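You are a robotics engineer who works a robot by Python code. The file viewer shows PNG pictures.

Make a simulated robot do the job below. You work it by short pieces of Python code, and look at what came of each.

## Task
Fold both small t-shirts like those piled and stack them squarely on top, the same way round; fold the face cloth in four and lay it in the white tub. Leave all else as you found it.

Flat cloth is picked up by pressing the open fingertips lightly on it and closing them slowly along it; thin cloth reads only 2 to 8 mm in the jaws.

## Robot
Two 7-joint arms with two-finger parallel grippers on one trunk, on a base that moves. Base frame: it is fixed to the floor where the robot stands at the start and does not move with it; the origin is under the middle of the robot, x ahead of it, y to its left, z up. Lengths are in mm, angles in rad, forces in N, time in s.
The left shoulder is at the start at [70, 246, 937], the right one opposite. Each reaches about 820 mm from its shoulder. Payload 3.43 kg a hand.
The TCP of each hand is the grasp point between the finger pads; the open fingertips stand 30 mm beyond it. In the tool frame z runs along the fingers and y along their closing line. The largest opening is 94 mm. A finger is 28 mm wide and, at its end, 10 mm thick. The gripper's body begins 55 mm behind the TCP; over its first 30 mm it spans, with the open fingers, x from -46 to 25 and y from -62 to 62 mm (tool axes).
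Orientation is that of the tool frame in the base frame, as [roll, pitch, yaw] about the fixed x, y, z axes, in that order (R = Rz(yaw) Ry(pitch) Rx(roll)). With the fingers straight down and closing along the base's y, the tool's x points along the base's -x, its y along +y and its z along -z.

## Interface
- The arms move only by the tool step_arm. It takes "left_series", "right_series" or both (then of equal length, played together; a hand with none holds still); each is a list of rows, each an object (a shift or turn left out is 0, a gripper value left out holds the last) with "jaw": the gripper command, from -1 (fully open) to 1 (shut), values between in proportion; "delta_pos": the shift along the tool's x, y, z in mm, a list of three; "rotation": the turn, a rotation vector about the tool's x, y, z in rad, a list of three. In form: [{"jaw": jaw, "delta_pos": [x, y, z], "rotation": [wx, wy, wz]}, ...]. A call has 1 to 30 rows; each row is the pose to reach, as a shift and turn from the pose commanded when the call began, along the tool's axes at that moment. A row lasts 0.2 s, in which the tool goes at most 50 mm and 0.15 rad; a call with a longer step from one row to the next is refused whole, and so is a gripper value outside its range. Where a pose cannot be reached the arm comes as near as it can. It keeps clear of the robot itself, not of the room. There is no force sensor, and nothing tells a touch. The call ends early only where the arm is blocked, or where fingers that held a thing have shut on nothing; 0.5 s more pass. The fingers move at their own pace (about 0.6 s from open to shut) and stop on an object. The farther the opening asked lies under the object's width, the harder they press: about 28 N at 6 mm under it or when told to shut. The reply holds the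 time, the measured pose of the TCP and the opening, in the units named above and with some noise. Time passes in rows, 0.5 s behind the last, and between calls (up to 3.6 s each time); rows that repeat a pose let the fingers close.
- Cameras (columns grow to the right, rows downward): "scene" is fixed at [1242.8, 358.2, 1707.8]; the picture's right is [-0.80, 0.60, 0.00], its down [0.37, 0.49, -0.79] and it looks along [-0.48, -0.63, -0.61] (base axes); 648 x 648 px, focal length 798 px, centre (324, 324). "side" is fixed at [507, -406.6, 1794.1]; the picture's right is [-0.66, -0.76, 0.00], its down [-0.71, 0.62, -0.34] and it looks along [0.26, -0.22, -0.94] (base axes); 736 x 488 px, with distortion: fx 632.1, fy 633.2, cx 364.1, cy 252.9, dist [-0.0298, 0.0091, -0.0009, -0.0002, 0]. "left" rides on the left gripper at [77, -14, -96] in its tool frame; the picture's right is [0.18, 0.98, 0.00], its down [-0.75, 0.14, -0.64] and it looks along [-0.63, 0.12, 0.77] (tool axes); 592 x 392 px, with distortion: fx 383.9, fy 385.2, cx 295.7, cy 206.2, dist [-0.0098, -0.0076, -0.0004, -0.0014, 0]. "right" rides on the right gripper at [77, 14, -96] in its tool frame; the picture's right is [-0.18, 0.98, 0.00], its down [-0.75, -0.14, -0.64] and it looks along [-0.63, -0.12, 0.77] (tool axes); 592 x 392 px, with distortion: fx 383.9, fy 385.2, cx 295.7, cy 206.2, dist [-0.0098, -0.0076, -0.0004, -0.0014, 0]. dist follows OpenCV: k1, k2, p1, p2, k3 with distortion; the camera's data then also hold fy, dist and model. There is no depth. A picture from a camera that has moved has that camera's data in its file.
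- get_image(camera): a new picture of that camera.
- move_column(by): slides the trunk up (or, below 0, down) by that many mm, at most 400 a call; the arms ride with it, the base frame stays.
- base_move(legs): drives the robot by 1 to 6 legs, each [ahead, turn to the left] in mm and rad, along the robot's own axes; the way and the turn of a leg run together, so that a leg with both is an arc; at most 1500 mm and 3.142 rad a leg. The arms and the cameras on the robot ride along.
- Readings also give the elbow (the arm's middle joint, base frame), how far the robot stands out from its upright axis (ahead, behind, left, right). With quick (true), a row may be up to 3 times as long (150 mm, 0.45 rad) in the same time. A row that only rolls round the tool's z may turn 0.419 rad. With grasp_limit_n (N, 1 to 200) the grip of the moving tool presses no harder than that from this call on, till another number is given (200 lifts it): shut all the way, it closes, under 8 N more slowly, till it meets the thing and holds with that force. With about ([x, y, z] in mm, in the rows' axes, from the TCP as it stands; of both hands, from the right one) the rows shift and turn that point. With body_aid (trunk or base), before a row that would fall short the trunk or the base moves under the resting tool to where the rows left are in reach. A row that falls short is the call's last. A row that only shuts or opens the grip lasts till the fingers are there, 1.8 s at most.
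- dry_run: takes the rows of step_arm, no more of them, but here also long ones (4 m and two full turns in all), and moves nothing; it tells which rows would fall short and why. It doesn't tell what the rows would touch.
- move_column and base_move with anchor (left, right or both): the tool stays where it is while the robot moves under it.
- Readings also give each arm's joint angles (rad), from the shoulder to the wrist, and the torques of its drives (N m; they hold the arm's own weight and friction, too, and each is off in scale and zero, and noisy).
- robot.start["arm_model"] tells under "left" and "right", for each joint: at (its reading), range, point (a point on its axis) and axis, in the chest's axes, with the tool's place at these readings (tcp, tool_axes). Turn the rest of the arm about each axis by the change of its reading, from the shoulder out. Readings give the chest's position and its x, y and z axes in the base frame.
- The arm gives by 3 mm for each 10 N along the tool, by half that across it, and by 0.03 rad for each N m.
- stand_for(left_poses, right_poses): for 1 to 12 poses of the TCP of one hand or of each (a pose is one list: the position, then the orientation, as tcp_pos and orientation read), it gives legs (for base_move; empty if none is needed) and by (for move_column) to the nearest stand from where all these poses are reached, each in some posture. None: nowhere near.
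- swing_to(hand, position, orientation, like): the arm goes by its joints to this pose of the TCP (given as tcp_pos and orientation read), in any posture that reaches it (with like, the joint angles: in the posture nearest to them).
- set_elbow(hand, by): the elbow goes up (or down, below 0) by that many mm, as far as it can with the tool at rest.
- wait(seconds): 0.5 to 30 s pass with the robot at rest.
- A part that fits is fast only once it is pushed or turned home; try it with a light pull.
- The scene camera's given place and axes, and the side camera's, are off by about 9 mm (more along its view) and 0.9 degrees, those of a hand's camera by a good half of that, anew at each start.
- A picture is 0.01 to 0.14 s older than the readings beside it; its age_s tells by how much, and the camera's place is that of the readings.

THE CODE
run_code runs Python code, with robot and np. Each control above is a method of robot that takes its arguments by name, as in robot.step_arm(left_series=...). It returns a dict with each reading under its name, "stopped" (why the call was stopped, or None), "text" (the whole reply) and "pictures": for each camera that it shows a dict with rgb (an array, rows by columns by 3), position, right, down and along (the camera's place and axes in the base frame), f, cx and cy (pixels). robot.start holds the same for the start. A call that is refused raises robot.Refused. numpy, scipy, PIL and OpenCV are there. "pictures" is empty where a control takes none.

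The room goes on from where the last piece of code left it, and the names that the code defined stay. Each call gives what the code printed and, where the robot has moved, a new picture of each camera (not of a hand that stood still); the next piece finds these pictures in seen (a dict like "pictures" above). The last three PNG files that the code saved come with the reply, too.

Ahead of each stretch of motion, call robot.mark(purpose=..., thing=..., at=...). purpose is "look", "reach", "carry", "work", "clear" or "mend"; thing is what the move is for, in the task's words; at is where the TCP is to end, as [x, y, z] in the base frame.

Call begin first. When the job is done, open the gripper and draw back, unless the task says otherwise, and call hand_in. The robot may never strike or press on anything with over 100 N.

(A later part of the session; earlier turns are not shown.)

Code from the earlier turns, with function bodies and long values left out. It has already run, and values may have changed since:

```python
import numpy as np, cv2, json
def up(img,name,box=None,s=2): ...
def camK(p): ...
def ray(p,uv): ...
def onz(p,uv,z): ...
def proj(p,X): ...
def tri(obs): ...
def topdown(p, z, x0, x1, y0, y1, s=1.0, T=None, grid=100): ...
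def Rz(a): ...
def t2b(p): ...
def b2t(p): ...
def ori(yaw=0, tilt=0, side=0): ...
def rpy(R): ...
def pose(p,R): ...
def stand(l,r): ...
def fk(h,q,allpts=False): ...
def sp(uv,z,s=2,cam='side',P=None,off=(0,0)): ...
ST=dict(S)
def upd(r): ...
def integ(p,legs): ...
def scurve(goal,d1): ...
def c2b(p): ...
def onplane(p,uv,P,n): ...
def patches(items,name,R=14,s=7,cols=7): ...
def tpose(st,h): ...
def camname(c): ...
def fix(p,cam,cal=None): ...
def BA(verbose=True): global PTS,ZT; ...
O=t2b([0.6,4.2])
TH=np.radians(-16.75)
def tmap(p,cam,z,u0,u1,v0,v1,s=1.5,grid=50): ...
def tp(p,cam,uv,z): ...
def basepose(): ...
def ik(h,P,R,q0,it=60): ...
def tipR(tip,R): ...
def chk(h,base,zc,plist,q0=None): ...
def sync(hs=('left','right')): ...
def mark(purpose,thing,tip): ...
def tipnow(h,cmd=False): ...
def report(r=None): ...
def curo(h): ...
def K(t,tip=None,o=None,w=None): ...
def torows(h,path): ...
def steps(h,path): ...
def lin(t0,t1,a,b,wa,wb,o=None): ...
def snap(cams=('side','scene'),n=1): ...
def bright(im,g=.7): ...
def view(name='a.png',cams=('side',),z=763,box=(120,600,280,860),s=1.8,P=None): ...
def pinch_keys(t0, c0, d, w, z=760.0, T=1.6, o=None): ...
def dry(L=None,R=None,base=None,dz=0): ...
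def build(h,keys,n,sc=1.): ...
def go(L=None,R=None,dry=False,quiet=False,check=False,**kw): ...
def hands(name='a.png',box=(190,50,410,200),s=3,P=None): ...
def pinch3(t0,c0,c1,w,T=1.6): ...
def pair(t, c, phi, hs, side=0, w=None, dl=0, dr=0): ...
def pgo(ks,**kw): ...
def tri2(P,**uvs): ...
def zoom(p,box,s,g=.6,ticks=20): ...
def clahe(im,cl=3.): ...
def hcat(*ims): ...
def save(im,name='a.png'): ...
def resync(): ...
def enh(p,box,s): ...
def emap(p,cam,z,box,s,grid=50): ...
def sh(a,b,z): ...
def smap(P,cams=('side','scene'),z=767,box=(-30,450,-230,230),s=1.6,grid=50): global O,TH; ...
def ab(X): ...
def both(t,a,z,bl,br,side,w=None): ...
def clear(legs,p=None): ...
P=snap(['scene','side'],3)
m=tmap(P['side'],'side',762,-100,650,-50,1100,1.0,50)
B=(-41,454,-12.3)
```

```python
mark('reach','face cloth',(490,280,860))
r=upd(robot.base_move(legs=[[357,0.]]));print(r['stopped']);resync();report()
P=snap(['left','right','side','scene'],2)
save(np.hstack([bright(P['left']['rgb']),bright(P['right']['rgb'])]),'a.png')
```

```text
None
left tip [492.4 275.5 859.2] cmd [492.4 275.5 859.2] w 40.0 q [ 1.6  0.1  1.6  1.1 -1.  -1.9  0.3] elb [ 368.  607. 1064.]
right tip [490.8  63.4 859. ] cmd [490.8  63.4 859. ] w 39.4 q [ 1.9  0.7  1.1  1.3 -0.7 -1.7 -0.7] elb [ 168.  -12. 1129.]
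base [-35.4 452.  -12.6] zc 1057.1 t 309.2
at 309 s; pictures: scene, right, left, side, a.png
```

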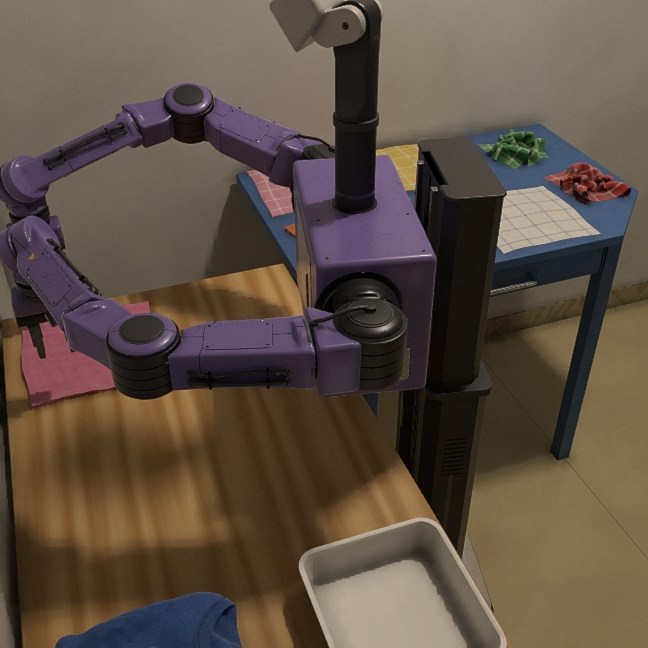

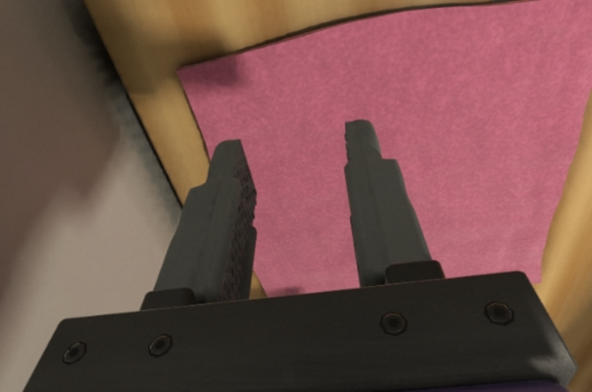

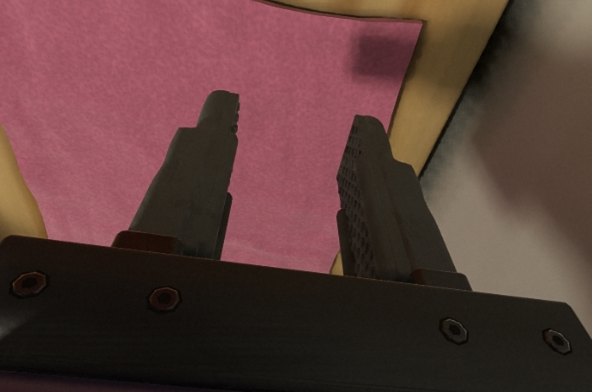

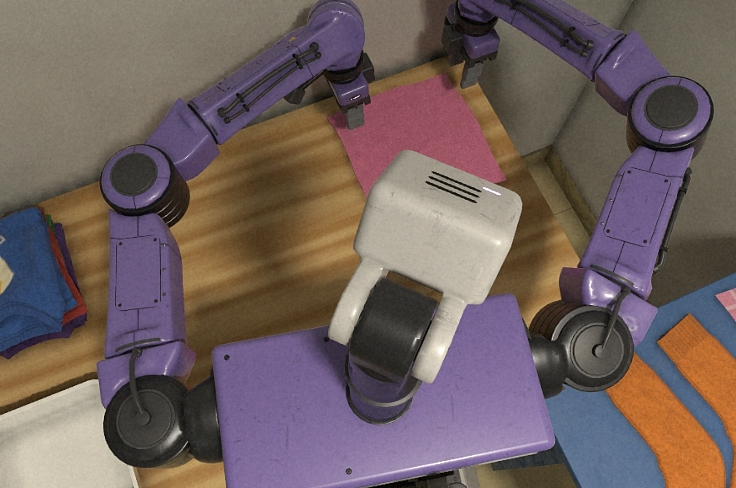

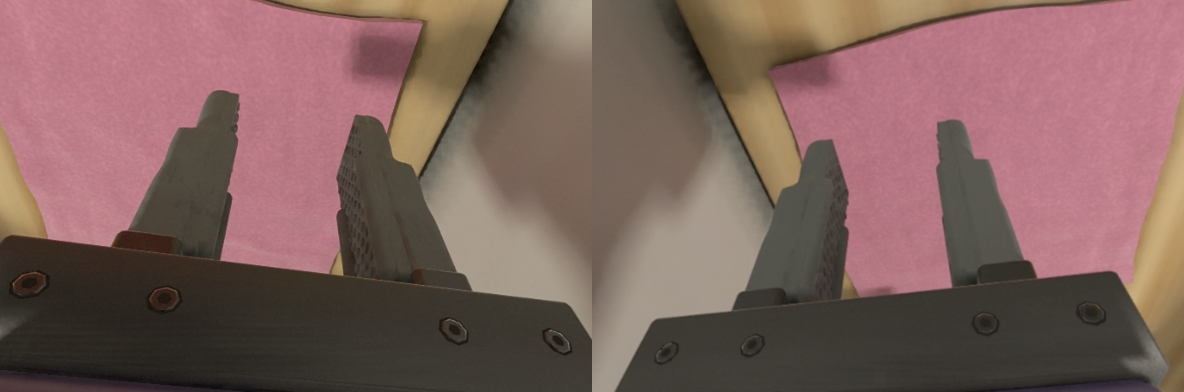

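```python
for z in(761,763,765):
    print(z,np.round(tp(P['left'],'left',(423,21),z),1),np.round(tp(P['right'],'right',(177,70),z),1))
print(np.round(tp(P['left'],'left',(258,0),763),1),np.round(tp(P['right'],'right',(540,0),763),1))
print('table far edge',np.round(tp(P['left'],'left',(508,5),760),1),np.round(tp(P['left'],'left',(424,180),760),1),np.round(tp(P['right'],'right',(84,3),760),1),np.round(tp(P['right'],'right',(180,222),760),1))
a=tmap(P['left'],'left',763,280,620,0,340,2,20);b=tmap(P['right'],'right',763,280,620,0,340,2,20)
save(np.hstack([bright(a),bright(b)]),'a.png')
save(np.hstack([zoom(P['left'],(330,0,470,80),5),zoom(P['right'],(150,30,290,110),5)]),'b.png')
```

```text
761 [558.  296.6 761. ] [561.3  49.4 761. ]
763 [557.3 297.2 763. ] [560.6  48.8 763. ]
765 [556.6 297.8 765. ] [559.8  48.2 765. ]
[469.6 291.2 763. ] [353.6  49.6 763. ]
table far edge [599.  312.5 760. ] [604.3 190.6 760. ] [597.4   5.  760. ] [606.8 167.2 760. ]
at 309 s; pictures: a.png, b.png
```

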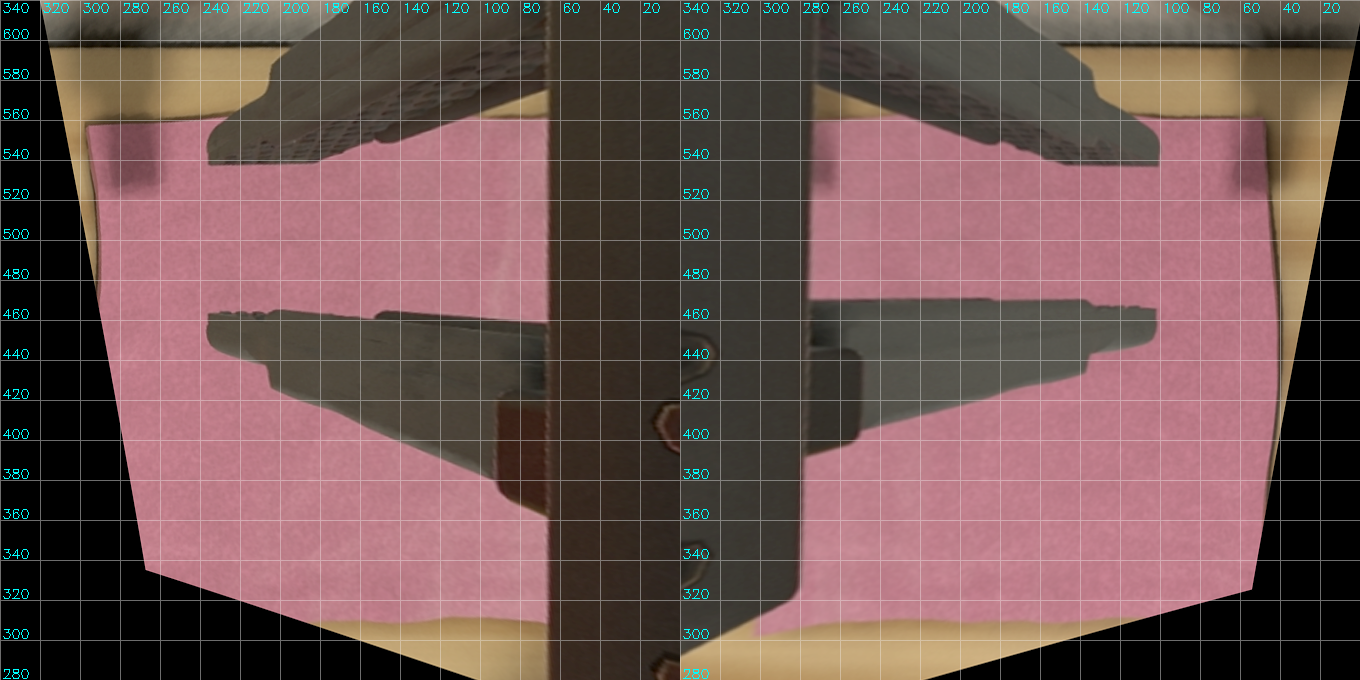

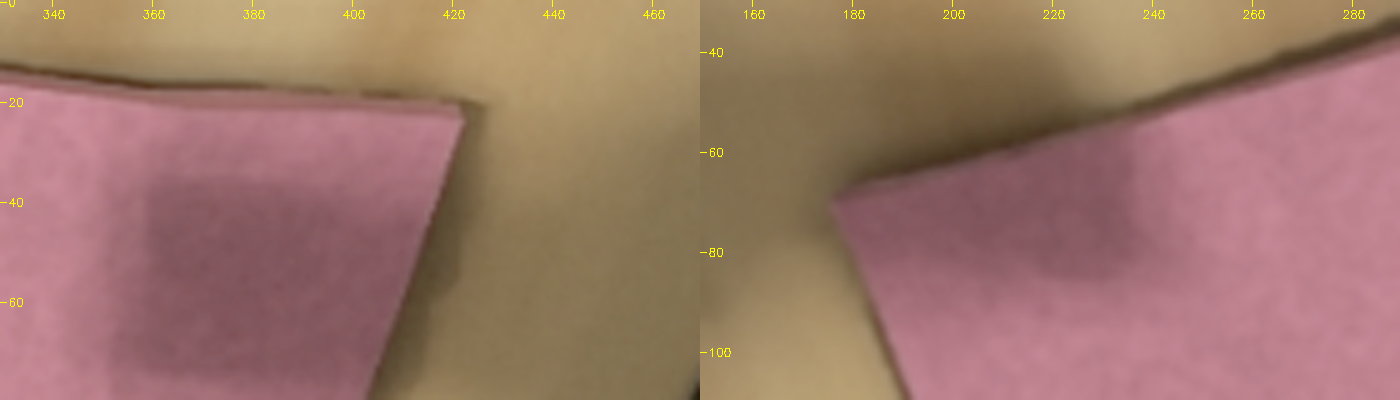

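```python
mark('reach','face cloth',(513,280,761))
def pk(v,o):
    return [K(.7,(528,v,790),o,38),K(1.2,(531,v,765),o,38),K(1.4,(531,v,761),o,38)]+pinch3(1.4,(531,v,761),(514,v,761),38)
r=go(pk(280,(-90,0,0)),pk(63,(90,0,0)),check=True)
P=snap(['left','right'],1)
hands(P=P,box=(170,20,430,220),s=2.5)
print(ST['left_joint torques'],ST['right_joint torques'])
```

```text
left tip [513.3 280.1 763.8] cmd [514. 280. 761.] w 6.4 q [ 1.5 -0.   1.5  0.9 -1.1 -1.7  0.1] elb [ 356.  574. 1023.]
right tip [513.8  64.  764.2] cmd [514.  63. 761.] w 4.3 q [ 1.7  0.6  1.1  1.2 -0.8 -1.5 -0.9] elb [ 197.    6. 1082.]
base [-36.8 452.7 -12.6] zc 1056.9 t 313.3
[11.46, -0.08, 4.5, -0.36, 0.19, -0.44, 0.15] [15.58, -0.04, 5.45, -2.68, -0.23, -0.19, -0.05]
at 313 s; pictures: scene, right, left, side, a.png
```

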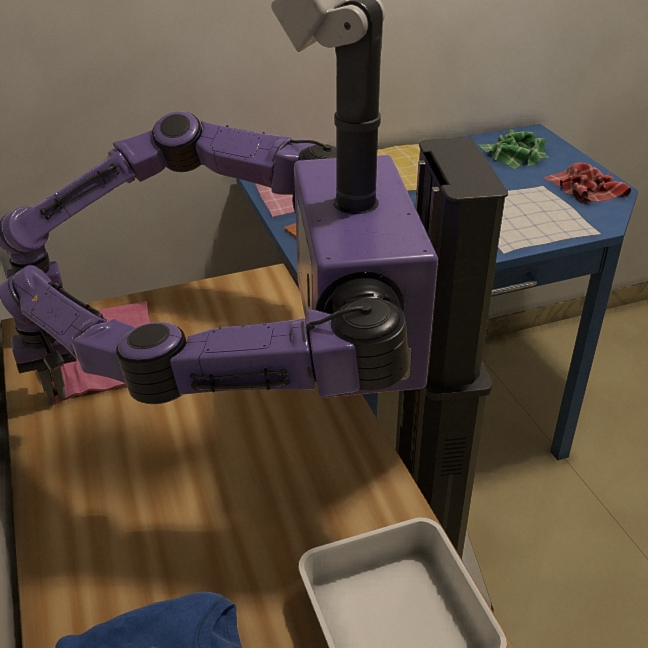

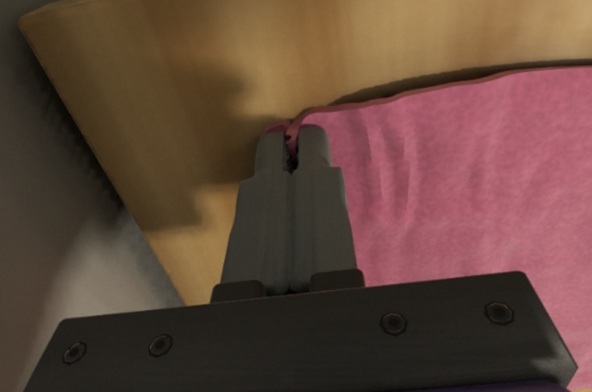

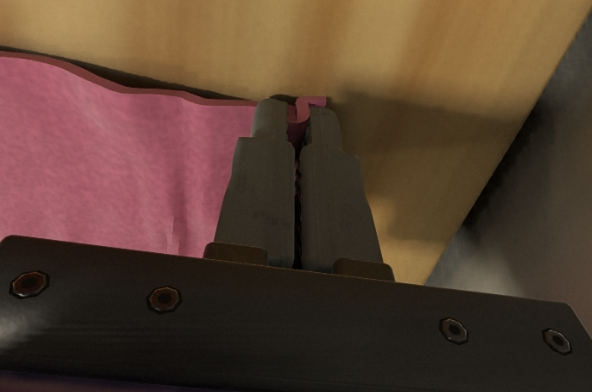

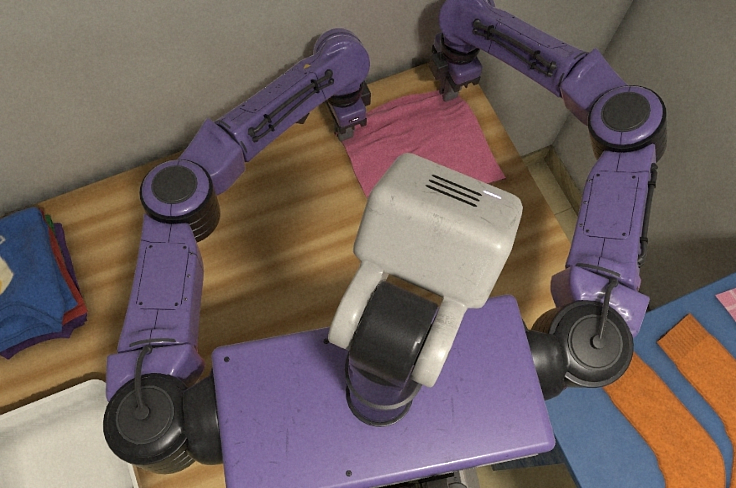

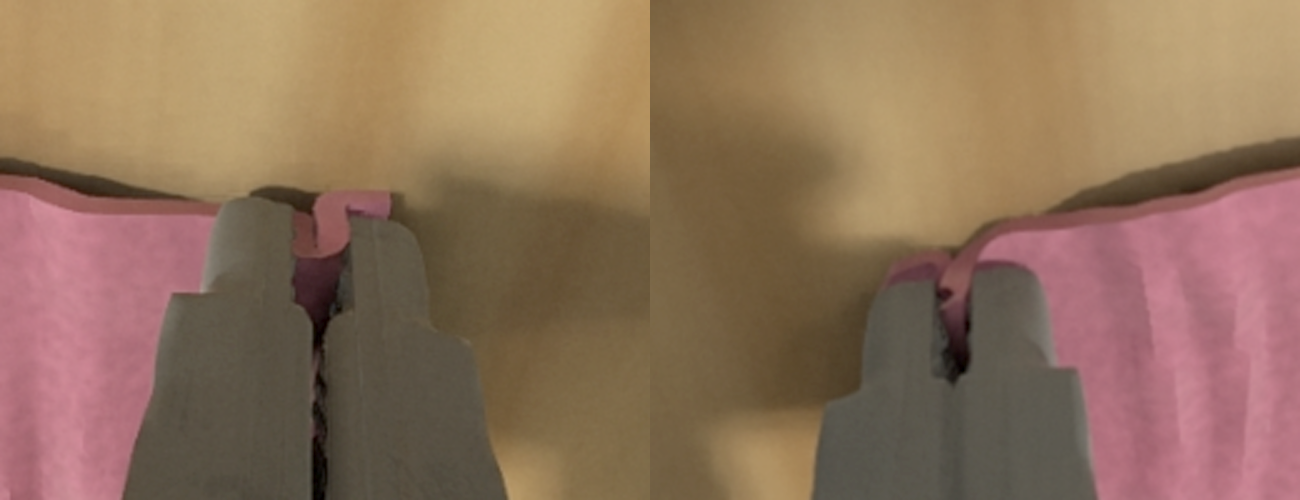

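```python
P=snap(['left','right','side','scene'],3)
a=tmap(P['left'],'left',763,280,620,0,340,1.7,20);b=tmap(P['right'],'right',763,280,620,0,340,1.7,20);c=tmap(P['side'],'side',763,280,620,0,340,1.7,20)
save(np.hstack([bright(a),bright(b),bright(c)]),'a.png')
```

```text
at 313 s; pictures: a.png
```

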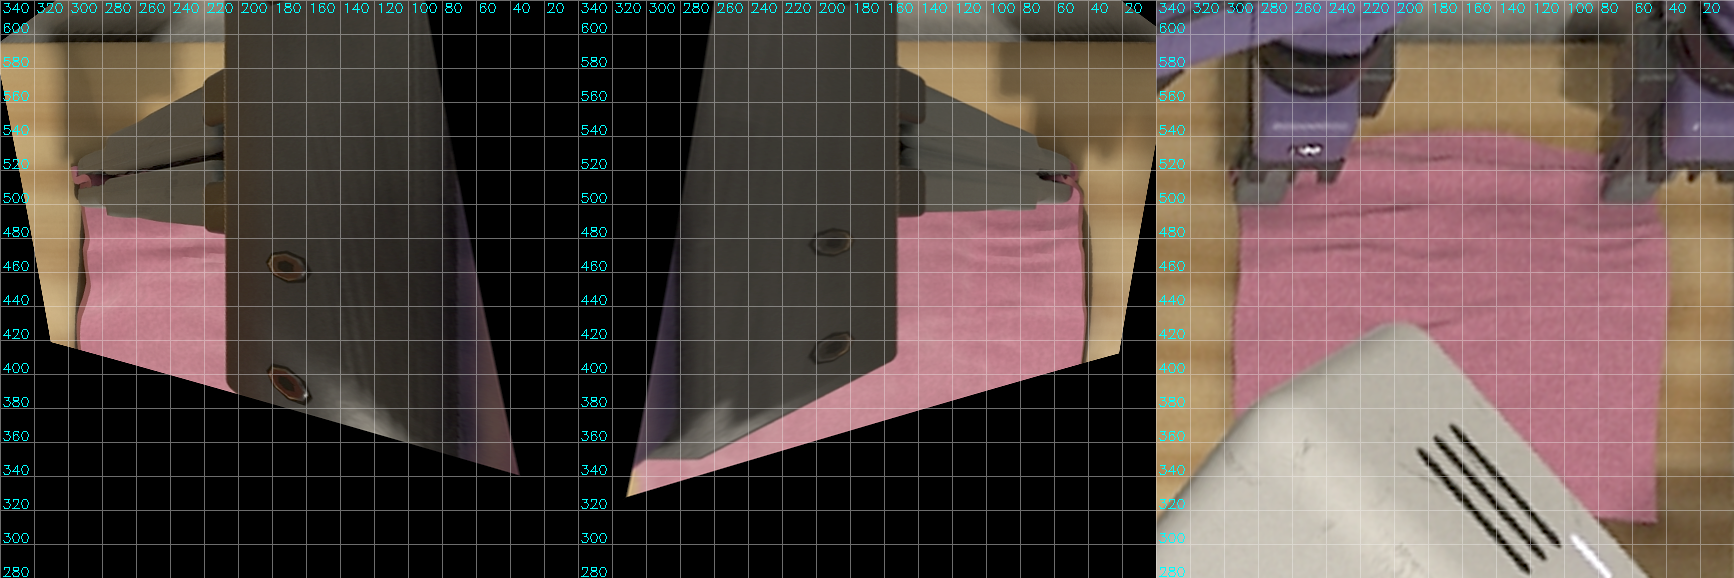

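```python
mark('work','face cloth',(349,280,773))
def fk(v,yaw,s,du):
    pts=[(.6,506,786,0),(1.2,480,814,4),(1.8,440,831,12),(2.4,400,820,22),(3.0,366+du,795,30),(3.6,349+du,773,32)]
    return [K(t,(u,v,z),(yaw,0,s*a),0) for t,u,z,a in pts]
r=go(fk(280,-90,1,-2),fk(63,90,-1,3),check=True)
P=snap(['left','right'],1)
save(np.hstack([bright(P['left']['rgb']),bright(P['right']['rgb'])]),'a.png')
```

```text
left tip [346.5 280.  773.7] cmd [347. 280. 773.] w 5.6 q [ 1.7 -0.1  1.2  1.8 -1.4 -1.8  1.2] elb [ 354.  566. 1084.]
right tip [351.5  63.1 773.4] cmd [352.  63. 773.] w 3.9 q [ 1.9  1.5  0.9  2.3 -1.9 -1.  -0.5] elb [ -48.  -94. 1053.]
base [-36.2 452.1 -12.6] zc 1058.7 t 317.3
at 317 s; pictures: scene, right, left, side, a.png
```

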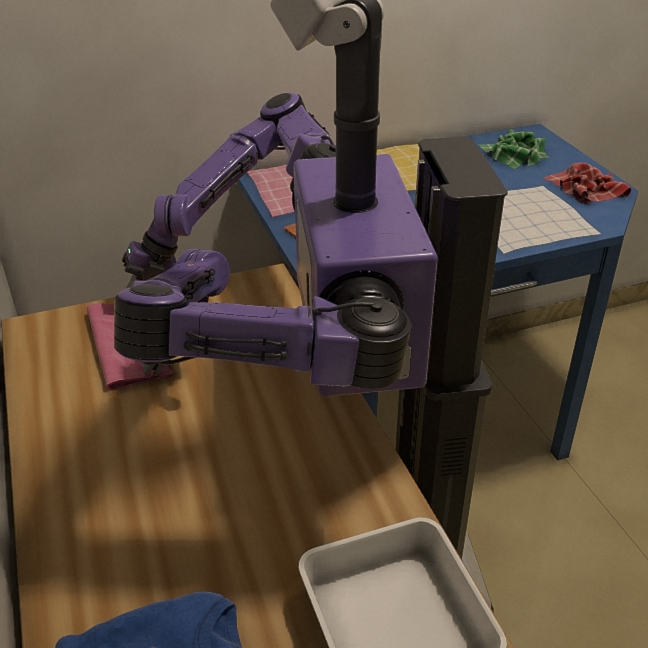

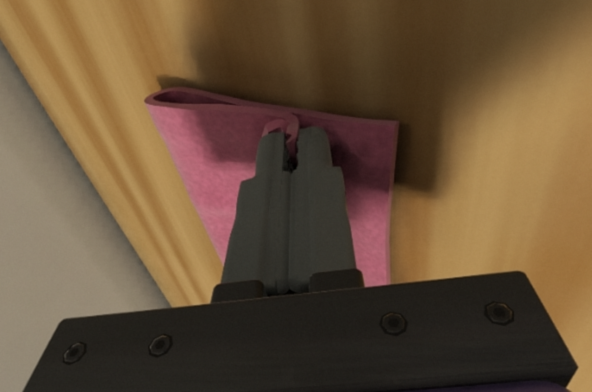

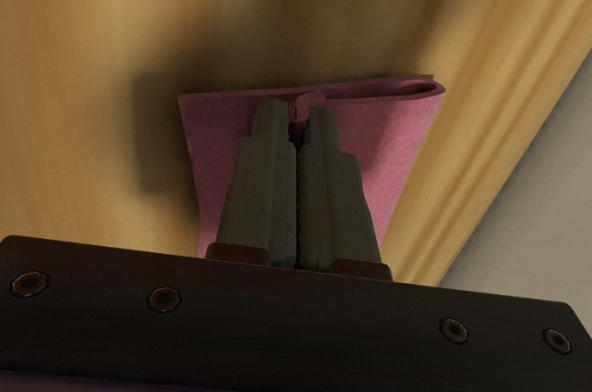

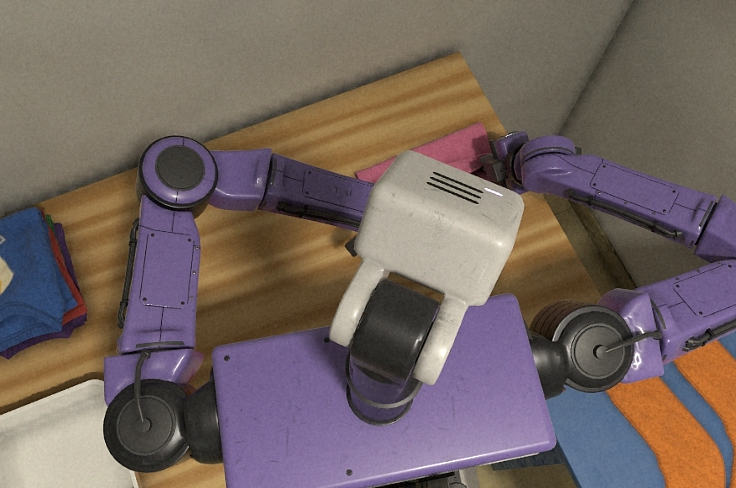

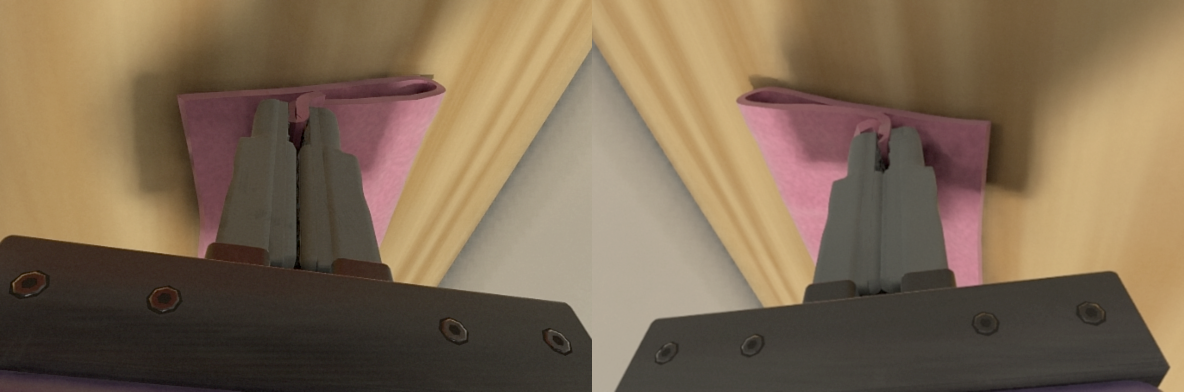

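```python
print('L fold',np.round(tp(P['left'],'left',(445,88),768)),'corner',np.round(tp(P['left'],'left',(178,96),763)))
print('R fold',np.round(tp(P['right'],'right',(145,100),768)),'corner',np.round(tp(P['right'],'right',(398,123),763)))
P=snap(['left','right'],3)
save(np.vstack([zoom(P['left'],(160,50,460,170),4),zoom(P['right'],(120,60,420,180),4)]),'a.png')
```

```text
L fold [436. 292. 768.] corner [308. 295. 763.]
R fold [446.  48. 768.] corner [313.  47. 763.]
at 317 s; pictures: a.png
```

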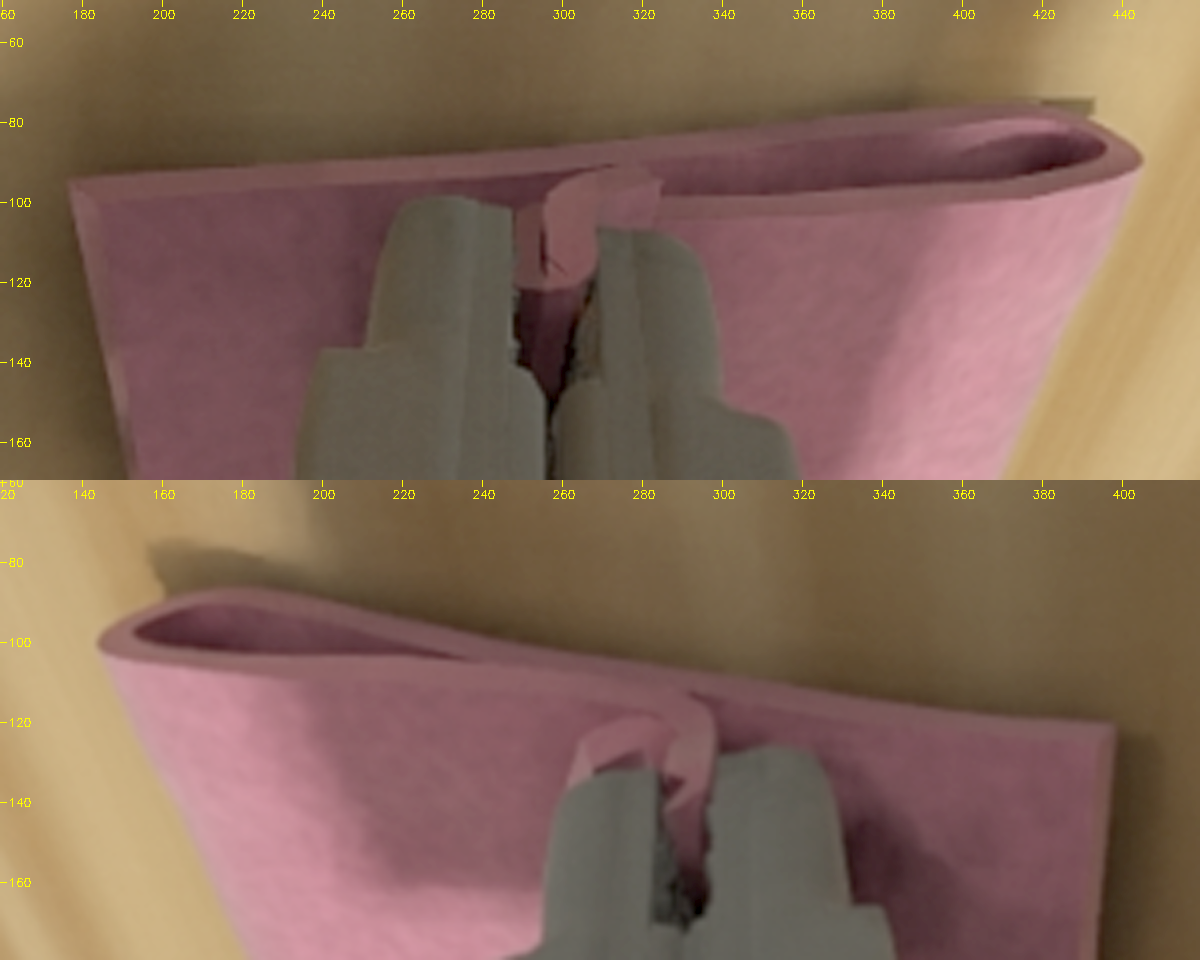

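```python
P.update(snap(['side','scene'],4))
save(np.hstack([zoom(P['side'],(340,100,520,220),5),zoom(P['scene'],(70,280,190,400),5)]),'a.png')
for z in(764,768,772):
    print(z,np.round(tp(P['left'],'left',(445,89),z)),np.round(tp(P['right'],'right',(144,100),z)))
for z in(760,763):
    print(z,np.round(tp(P['left'],'left',(177,94),z)),np.round(tp(P['left'],'left',(183,100),z)),np.round(tp(P['right'],'right',(398,121),z)),np.round(tp(P['right'],'right',(394,127),z)))
c=tmap(P['side'],'side',768,280,480,0,340,2.5,20);d=tmap(P['scene'],'scene',768,280,480,0,340,2.5,20)
save(np.hstack([bright(c),bright(d)]),'b.png')
```

```text
764 [442. 290. 764.] [453.  51. 764.]
768 [436. 292. 768.] [447.  48. 768.]
772 [430. 294. 772.] [440.  46. 772.]
760 [308. 294. 760.] [310. 292. 760.] [314.  48. 760.] [316.  51. 760.]
763 [307. 296. 763.] [309. 294. 763.] [313.  46. 763.] [315.  49. 763.]
at 317 s; pictures: a.png, b.png
```

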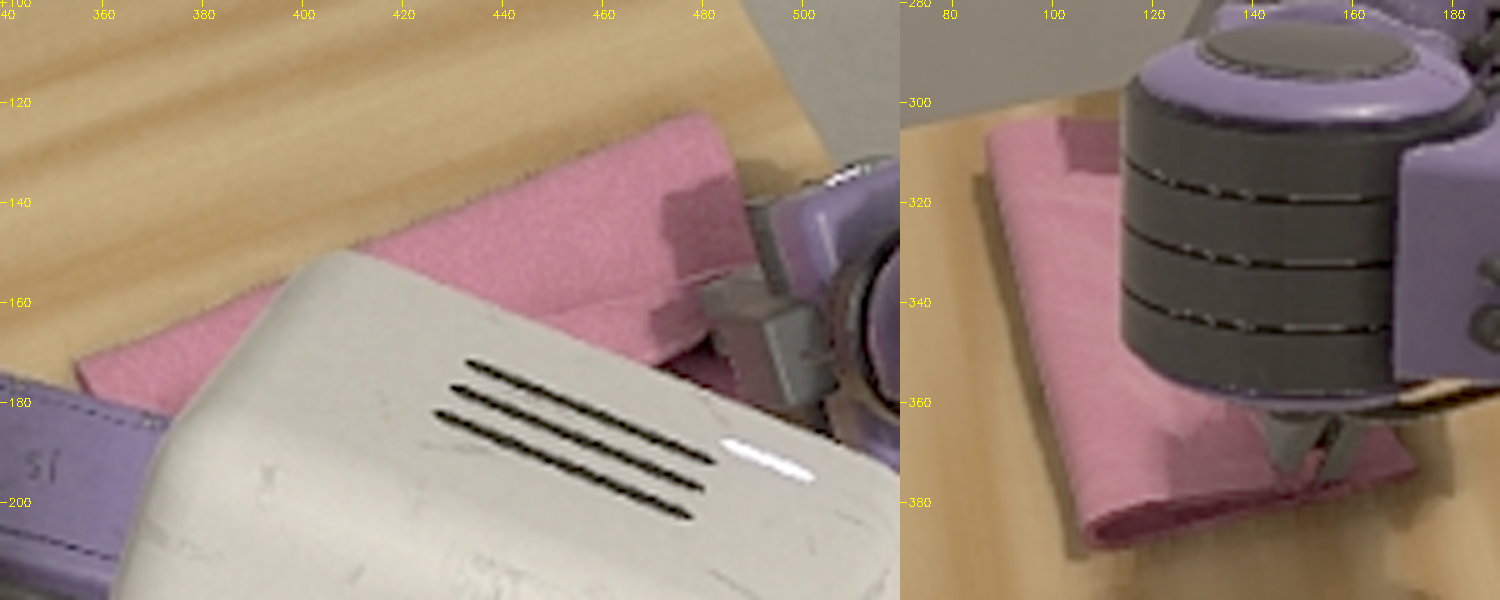

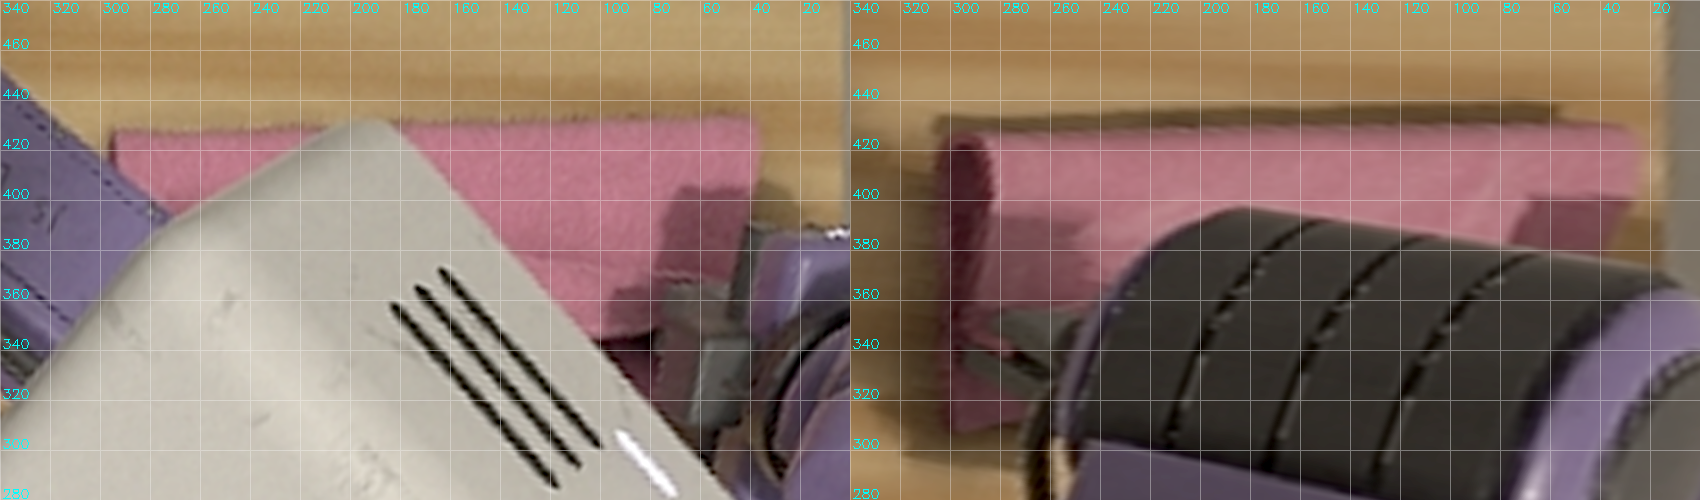

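```python
mark('clear','face cloth',(292,280,800))
def rk(v,yaw,s,u0):
    return [K(.4,(u0-2,v,774.5),(yaw,0,s*27),18),K(1.0,(u0-24,v,773),(yaw,0,s*16),18),K(1.5,(u0-47,v,774.5),(yaw,0,s*9),18),K(2.0,(u0-55,v,802),(yaw,0,s*5),24)]
r=go(rk(280,-90,1,347),rk(63,90,-1,352),check=True)
P=snap(['left','right'],2)
save(np.hstack([bright(P['left']['rgb']),bright(P['right']['rgb'])]),'a.png')
```

```text
left tip [291.3 280.3 802.4] cmd [292. 280. 802.] w 24.2 q [ 1.6  0.   1.4  1.8 -1.1 -1.7  0.9] elb [ 365.  598. 1074.]
right tip [296.2  62.9 802.1] cmd [297.  63. 802.] w 25.0 q [ 2.1  1.4  0.9  2.2 -1.2 -1.6 -0.5] elb [ -16.  -93. 1075.]
base [-36.2 452.1 -12.6] zc 1056.3 t 320.1
at 320 s; pictures: scene, right, left, side, a.png
```

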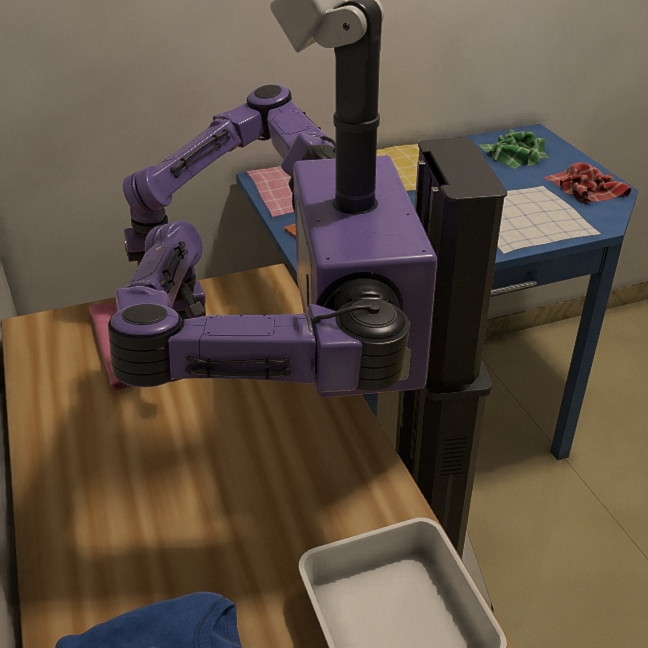

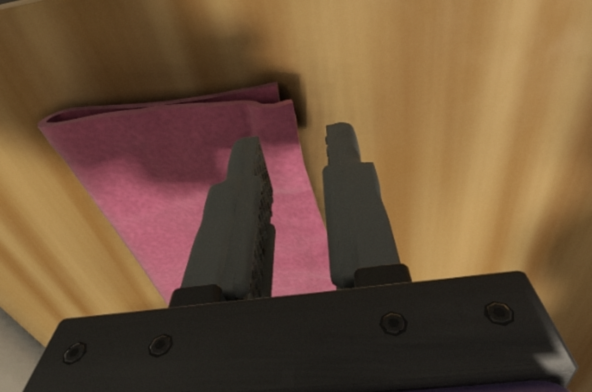

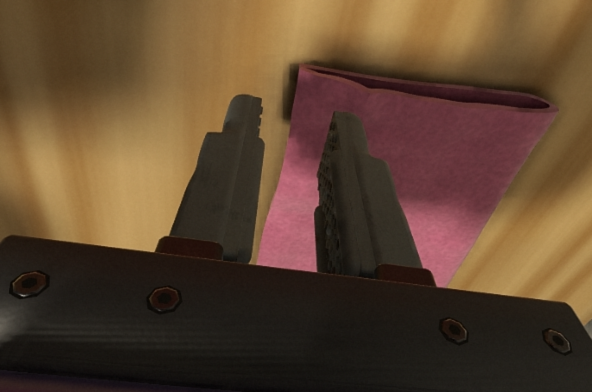

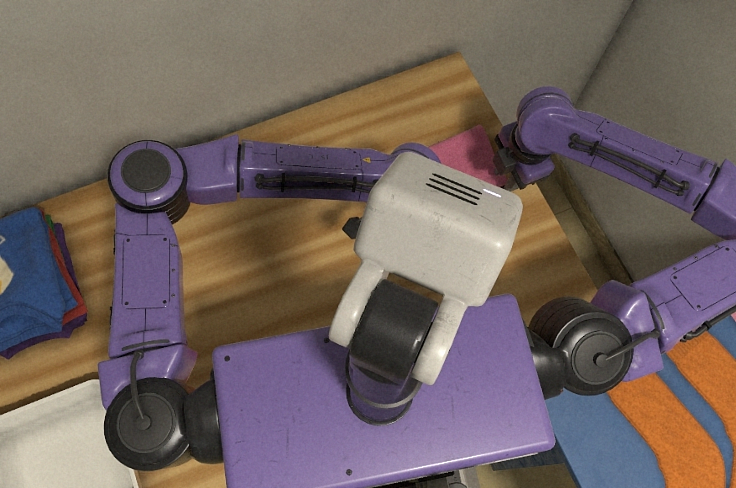

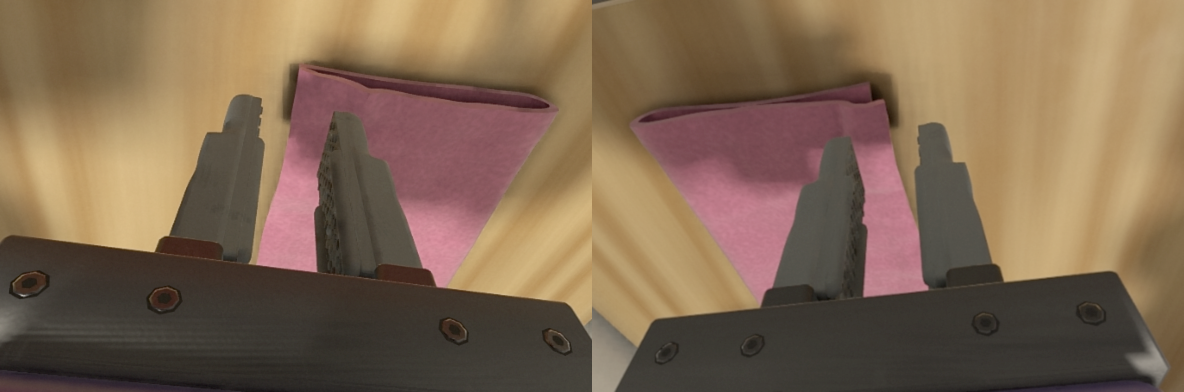

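```python
print('L corner',np.round(tp(P['left'],'left',(299,66),765)),'mid edge low',np.round(tp(P['left'],'left',(430,84),763)),'mid edge top',np.round(tp(P['left'],'left',(430,100),769)),'fold',np.round(tp(P['left'],'left',(558,109),771)))
print('R lower',np.round(tp(P['right'],'right',(277,83),763)),'top',np.round(tp(P['right'],'right',(292,100),766)),'mid',np.round(tp(P['right'],'right',(160,105),767)),'fold',np.round(tp(P['right'],'right',(39,123),771)))
a=tmap(P['left'],'left',766,260,480,0,340,2.4,20);b=tmap(P['right'],'right',766,260,480,0,340,2.4,20)
save(np.hstack([bright(a),bright(b)]),'a.png')
B=basepose()*[1,1,57.3]
print('right fold2')
chk('right',B,1057,[((330,170,850),(45,0,0)),((366,285,830),(0,0,-5)),((366,280,762),(0,0,-5)),((366,171,840),(0,0,10)),((366,82,780),(0,0,32)),((366,30,800),(0,0,10)),((300,-20,860),(0,0,0))])
print('left pick')
q=chk('left',B,1057,[((330,400,850),(-45,0,0)),((366,400,850),(0,0,0)),((366,160,800),(0,0,-8)),((366,160,763),(0,0,-8)),((366,250,900),(0,0,0))])
for zc in(1057,1157,1257,1307):
    print(zc)
    chk('left',B,zc,[((366,250,zc-140),(0,0,0)),((330,550,980),(0,0,0)),((220,780,980),(0,0,0)),((135,860,900),(0,0,0)),((135,950,790),(0,0,-25))],q0=q)
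print(ST['trunk travel left (down, up)'])
```

```text
L corner [295. 295. 765.] mid edge low [357. 295. 763.] mid edge top [357. 290. 769.] fold [420. 296. 771.]
R lower [306.  46. 763.] top [300.  53. 766.] mid [364.  47. 767.] fold [429.  45. 771.]
right fold2
r (330, 170, 850) (45, 0, 0) err 0 0.00 q [ 2.1  1.   1.   2.1 -0.9 -1.6  0.5] marg 0.37 elb [  93.  -57. 1143.]
r (366, 285, 830) (0, 0, -5) err 0 0.00 q [ 2.1  0.4  1.   1.9 -0.8 -1.4  1.5] marg 0.57 elb [ 195.   49. 1184.]
r (366, 280, 762) (0, 0, -5) err 0 0.00 q [ 2.   0.4  0.9  1.9 -1.  -1.3  1.5] marg 0.59 elb [ 213.   52. 1149.]
r (366, 171, 840) (0, 0, 10) err 0 0.00 q [ 2.1  1.   1.   2.  -0.8 -1.4  1.1] marg 0.53 elb [ 100.  -57. 1133.]
r (366, 82, 780) (0, 0, 32) err 0 0.00 q [ 1.8  1.2  1.   1.7 -0.5 -1.4  0.4] marg 0.83 elb [  51.  -85. 1073.]
r (366, 30, 800) (0, 0, 10) err 0 0.00 q [ 2.   1.2  1.   1.8 -0.8 -1.5  0.7] marg 0.73 elb [  48.  -83. 1094.]
r (300, -20, 860) (0, 0, 0) err 0 0.00 q [ 2.1  1.5  1.   2.  -0.9 -1.9  0.9] marg 0.51 elb [ -28.  -94. 1076.]
left pick
l (330, 400, 850) (-45, 0, 0) err 0 0.00 q [ 1.9  0.5  1.3  2.1 -0.9 -1.6  1.4] marg 0.44 elb [ 360.  727. 1142.]
l (366, 400, 850) (0, 0, 0) err 0 0.00 q [ 2.1  0.4  1.1  2.  -0.8 -1.4  2. ] marg 0.54 elb [ 342.  713. 1190.]
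l (366, 160, 800) (0, 0, -8) err 0 0.00 q [ 1.5 -0.2  1.5  1.1 -1.1 -1.7  2.1] marg 0.17 elb [ 332.  524. 1035.]
l (366, 160, 763) (0, 0, -8) err 0 0.00 q [ 1.4 -0.2  1.5  1.1 -1.2 -1.6  2. ] marg 0.16 elb [ 328.  523. 1008.]
l (366, 250, 900) (0, 0, 0) err 0 0.00 q [ 2.  -0.   1.3  1.4 -0.6 -1.7  2.1] marg 0.37 elb [ 339.  582. 1164.]
1057
l (366, 250, 917) (0, 0, 0) err 0 0.00 q [ 2.  -0.   1.3  1.4 -0.5 -1.7  2. ] marg 0.36 elb [ 330.  581. 1182.]
l (330, 550, 980) (0, 0, 0) err 0 0.00 q [ 2.4  1.   1.3  2.3 -0.4 -2.   2.1] marg 0.21 elb [ 262.  878. 1173.]
l (220, 780, 980) (0, 0, 0) err 34 0.12 q [ 1.6  2.4  2.3  2.5  0.  -2.5  1.6] marg 0.01 elb [ -51.  934. 1071.]
l (135, 860, 900) (0, 0, 0) err 92 0.18 q [ 1.9  2.6  1.9  2.5 -0.2 -2.7  1.2] marg 0.01 elb [-85. 904. 993.]
l (135, 950, 790) (0, 0, -25) err 0 0.00 q [-0.4  2.5  1.6  2.1  0.9 -1.2 -1.6] marg 0.07 elb [ 212.  851. 1254.]
1157
l (366, 250, 1017) (0, 0, 0) err 0 0.00 q [ 2.  -0.   1.3  1.4 -0.5 -1.7  2. ] marg 0.36 elb [ 330.  581. 1282.]
l (330, 550, 980) (0, 0, 0) err 0 0.00 q [ 2.2  1.   1.1  2.4 -0.8 -1.7  2. ] marg 0.09 elb [ 276.  878. 1250.]
l (220, 780, 980) (0, 0, 0) err 85 0.30 q [ 1.9  2.6  1.6  2.5 -0.5 -2.4  1.4] marg 0.01 elb [ -85.  905. 1096.]
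l (135, 860, 900) (0, 0, 0) err 72 0.11 q [ 0.2  2.6  1.6  2.5 -0.9 -0.3 -0.3] marg 0.01 elb [  79.  868. 1377.]
l (135, 950, 790) (0, 0, -25) err 0 0.00 q [ 0.4  2.2  1.3  1.9  0.  -0.8 -1.1] marg 0.33 elb [  75.  931. 1300.]
1257
l (366, 250, 1117) (0, 0, 0) err 0 0.00 q [ 2.  -0.   1.3  1.4 -0.5 -1.7  2. ] marg 0.36 elb [ 330.  581. 1382.]
l (330, 550, 980) (0, 0, 0) err 0 0.00 q [ 2.1  1.   0.8  2.4 -1.2 -1.4  2. ] marg 0.10 elb [ 302.  857. 1332.]
l (220, 780, 980) (0, 0, 0) err 130 0.30 q [ 1.1  2.6  1.6  2.5 -1.3 -1.3  0.9] marg 0.01 elb [ -68.  901. 1361.]
l (135, 860, 900) (0, 0, 0) err 42 0.08 q [ 0.3  2.4  1.4  2.5 -2.2 -0.3  0.9] marg 0.01 elb [  74.  895. 1450.]
l (135, 950, 790) (0, 0, -25) err 0 0.00 q [-0.9  1.9  2.1  1.7 -2.6  0.9  0.9] marg 0.29 elb [ 215.  935. 1297.]
1307
l (366, 250, 1167) (0, 0, 0) err 0 0.00 q [ 2.  -0.   1.3  1.4 -0.5 -1.7  2. ] marg 0.36 elb [ 330.  581. 1432.]
l (330, 550, 980) (0, 0, 0) err 0 0.00 q [ 2.   0.9  0.8  2.4 -1.4 -1.2  2. ] marg 0.15 elb [ 319.  840. 1369.]
l (220, 780, 980) (0, 0, 0) err 102 0.22 q [ 0.8  2.3  1.5  2.5 -1.7 -1.   1. ] marg 0.01 elb [   5.  930. 1427.]
l (135, 860, 900) (0, 0, 0) err 0 0.00 q [ 0.7  2.3  1.1  2.5 -2.2 -0.5  0.9] marg 0.05 elb [  21.  935. 1427.]
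l (135, 950, 790) (0, 0, -25) err 0 0.00 q [-0.9  1.7  2.3  1.6 -2.7  0.8  1.1] marg 0.12 elb [ 182.  952. 1309.]
[-637.0, 203.0]
at 320 s; pictures: a.png
```

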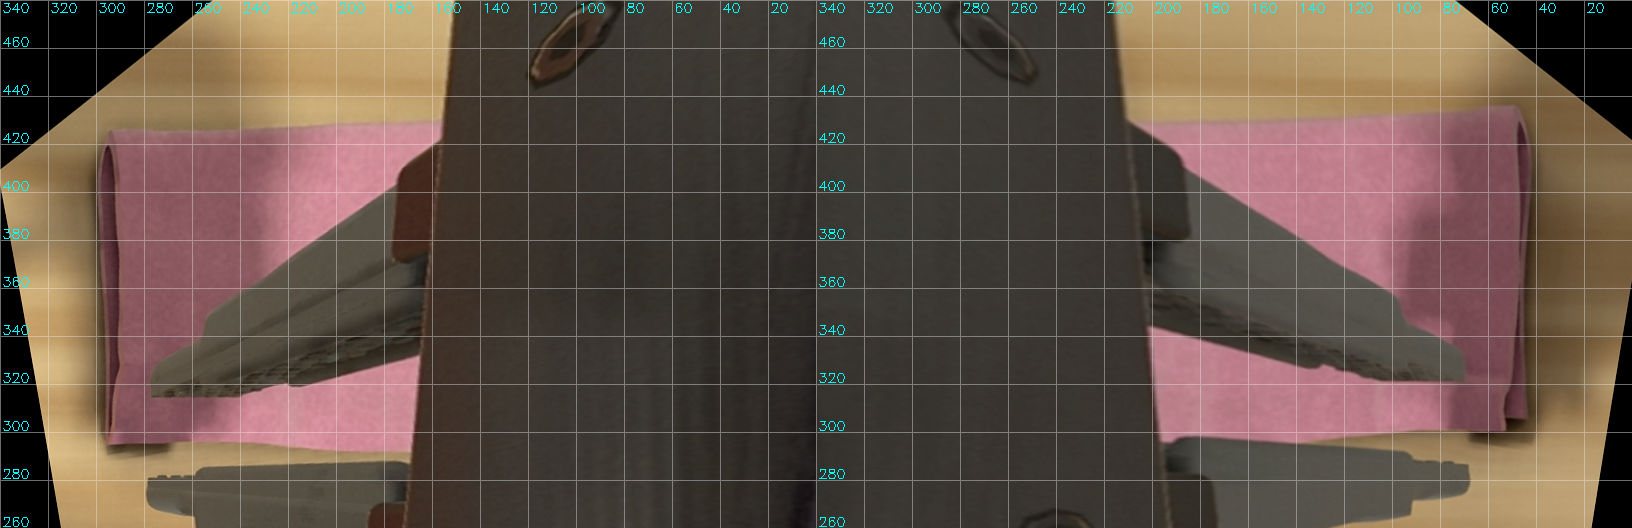

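```python
mark('reach','face cloth',(361,260,764))
o=(0,0,-7)
R=[K(1.0,(325,140,838),(52,0,-4),34),K(2.0,(357,262,815),(6,0,-7),44),K(2.6,(361,278,778),o,44),K(3.0,(361,277.5,761.5),o,44)]+pinch3(3.0,(361,277.5,761.5),(361,260.5,763.3),44)
L=[K(1.0,(318,380,842),(-54,0,2),36),K(2.4,(350,480,850),(0,0,0),50)]
r=go(L,R,check=True)
P=snap(['left','right'],2)
save(zoom(P['right'],(150,20,450,220),4),'a.png')
```

```text
rows 24 -> 32
Traceback (most recent call last):
  File "code107", line 5, in <module>
    r=go(L,R,check=True)
  File "code30", line 29, in go
    assert n<=30,n
           ^^^^^
AssertionError: 32
at 320 s; pictures: none, as the robot has not moved
```

```python
o=(0,0,-7)
R=[K(.6,(308,95,826),(73,0,-4),30),K(1.6,(340,195,838),(37,0,-5),38),K(2.6,(359,270,803),(4,0,-7),44),K(3.0,(361,277.5,778),o,44),K(3.4,(361,277.5,761.5),o,44)]+pinch3(3.4,(361,277.5,761.5),(361,260.5,763.3),44)
L=[K(.6,(302,325,828),(-73,0,3),30),K(1.6,(328,425,848),(-38,0,1),42),K(3.0,(350,480,850),(0,0,0),50)]
r=go(L,R,check=True)
P=snap(['left','right'],2)
save(zoom(P['right'],(150,20,450,220),4),'a.png')
```

```text
left tip [348.9 481.  850.1] cmd [350. 480. 850.] w 49.2 q [ 2.   0.8  1.2  2.2 -0.9 -1.6  2.1] elb [ 331.  808. 1143.]
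right tip [360.6 262.  765.2] cmd [361.  260.5 763.3] w 9.0 q [ 2.   0.4  0.9  2.  -1.  -1.3  1.5] elb [ 206.   50. 1162.]
base [-36.4 452.8 -12.6] zc 1056.6 t 325.6
at 326 s; pictures: scene, right, left, side, a.png
```

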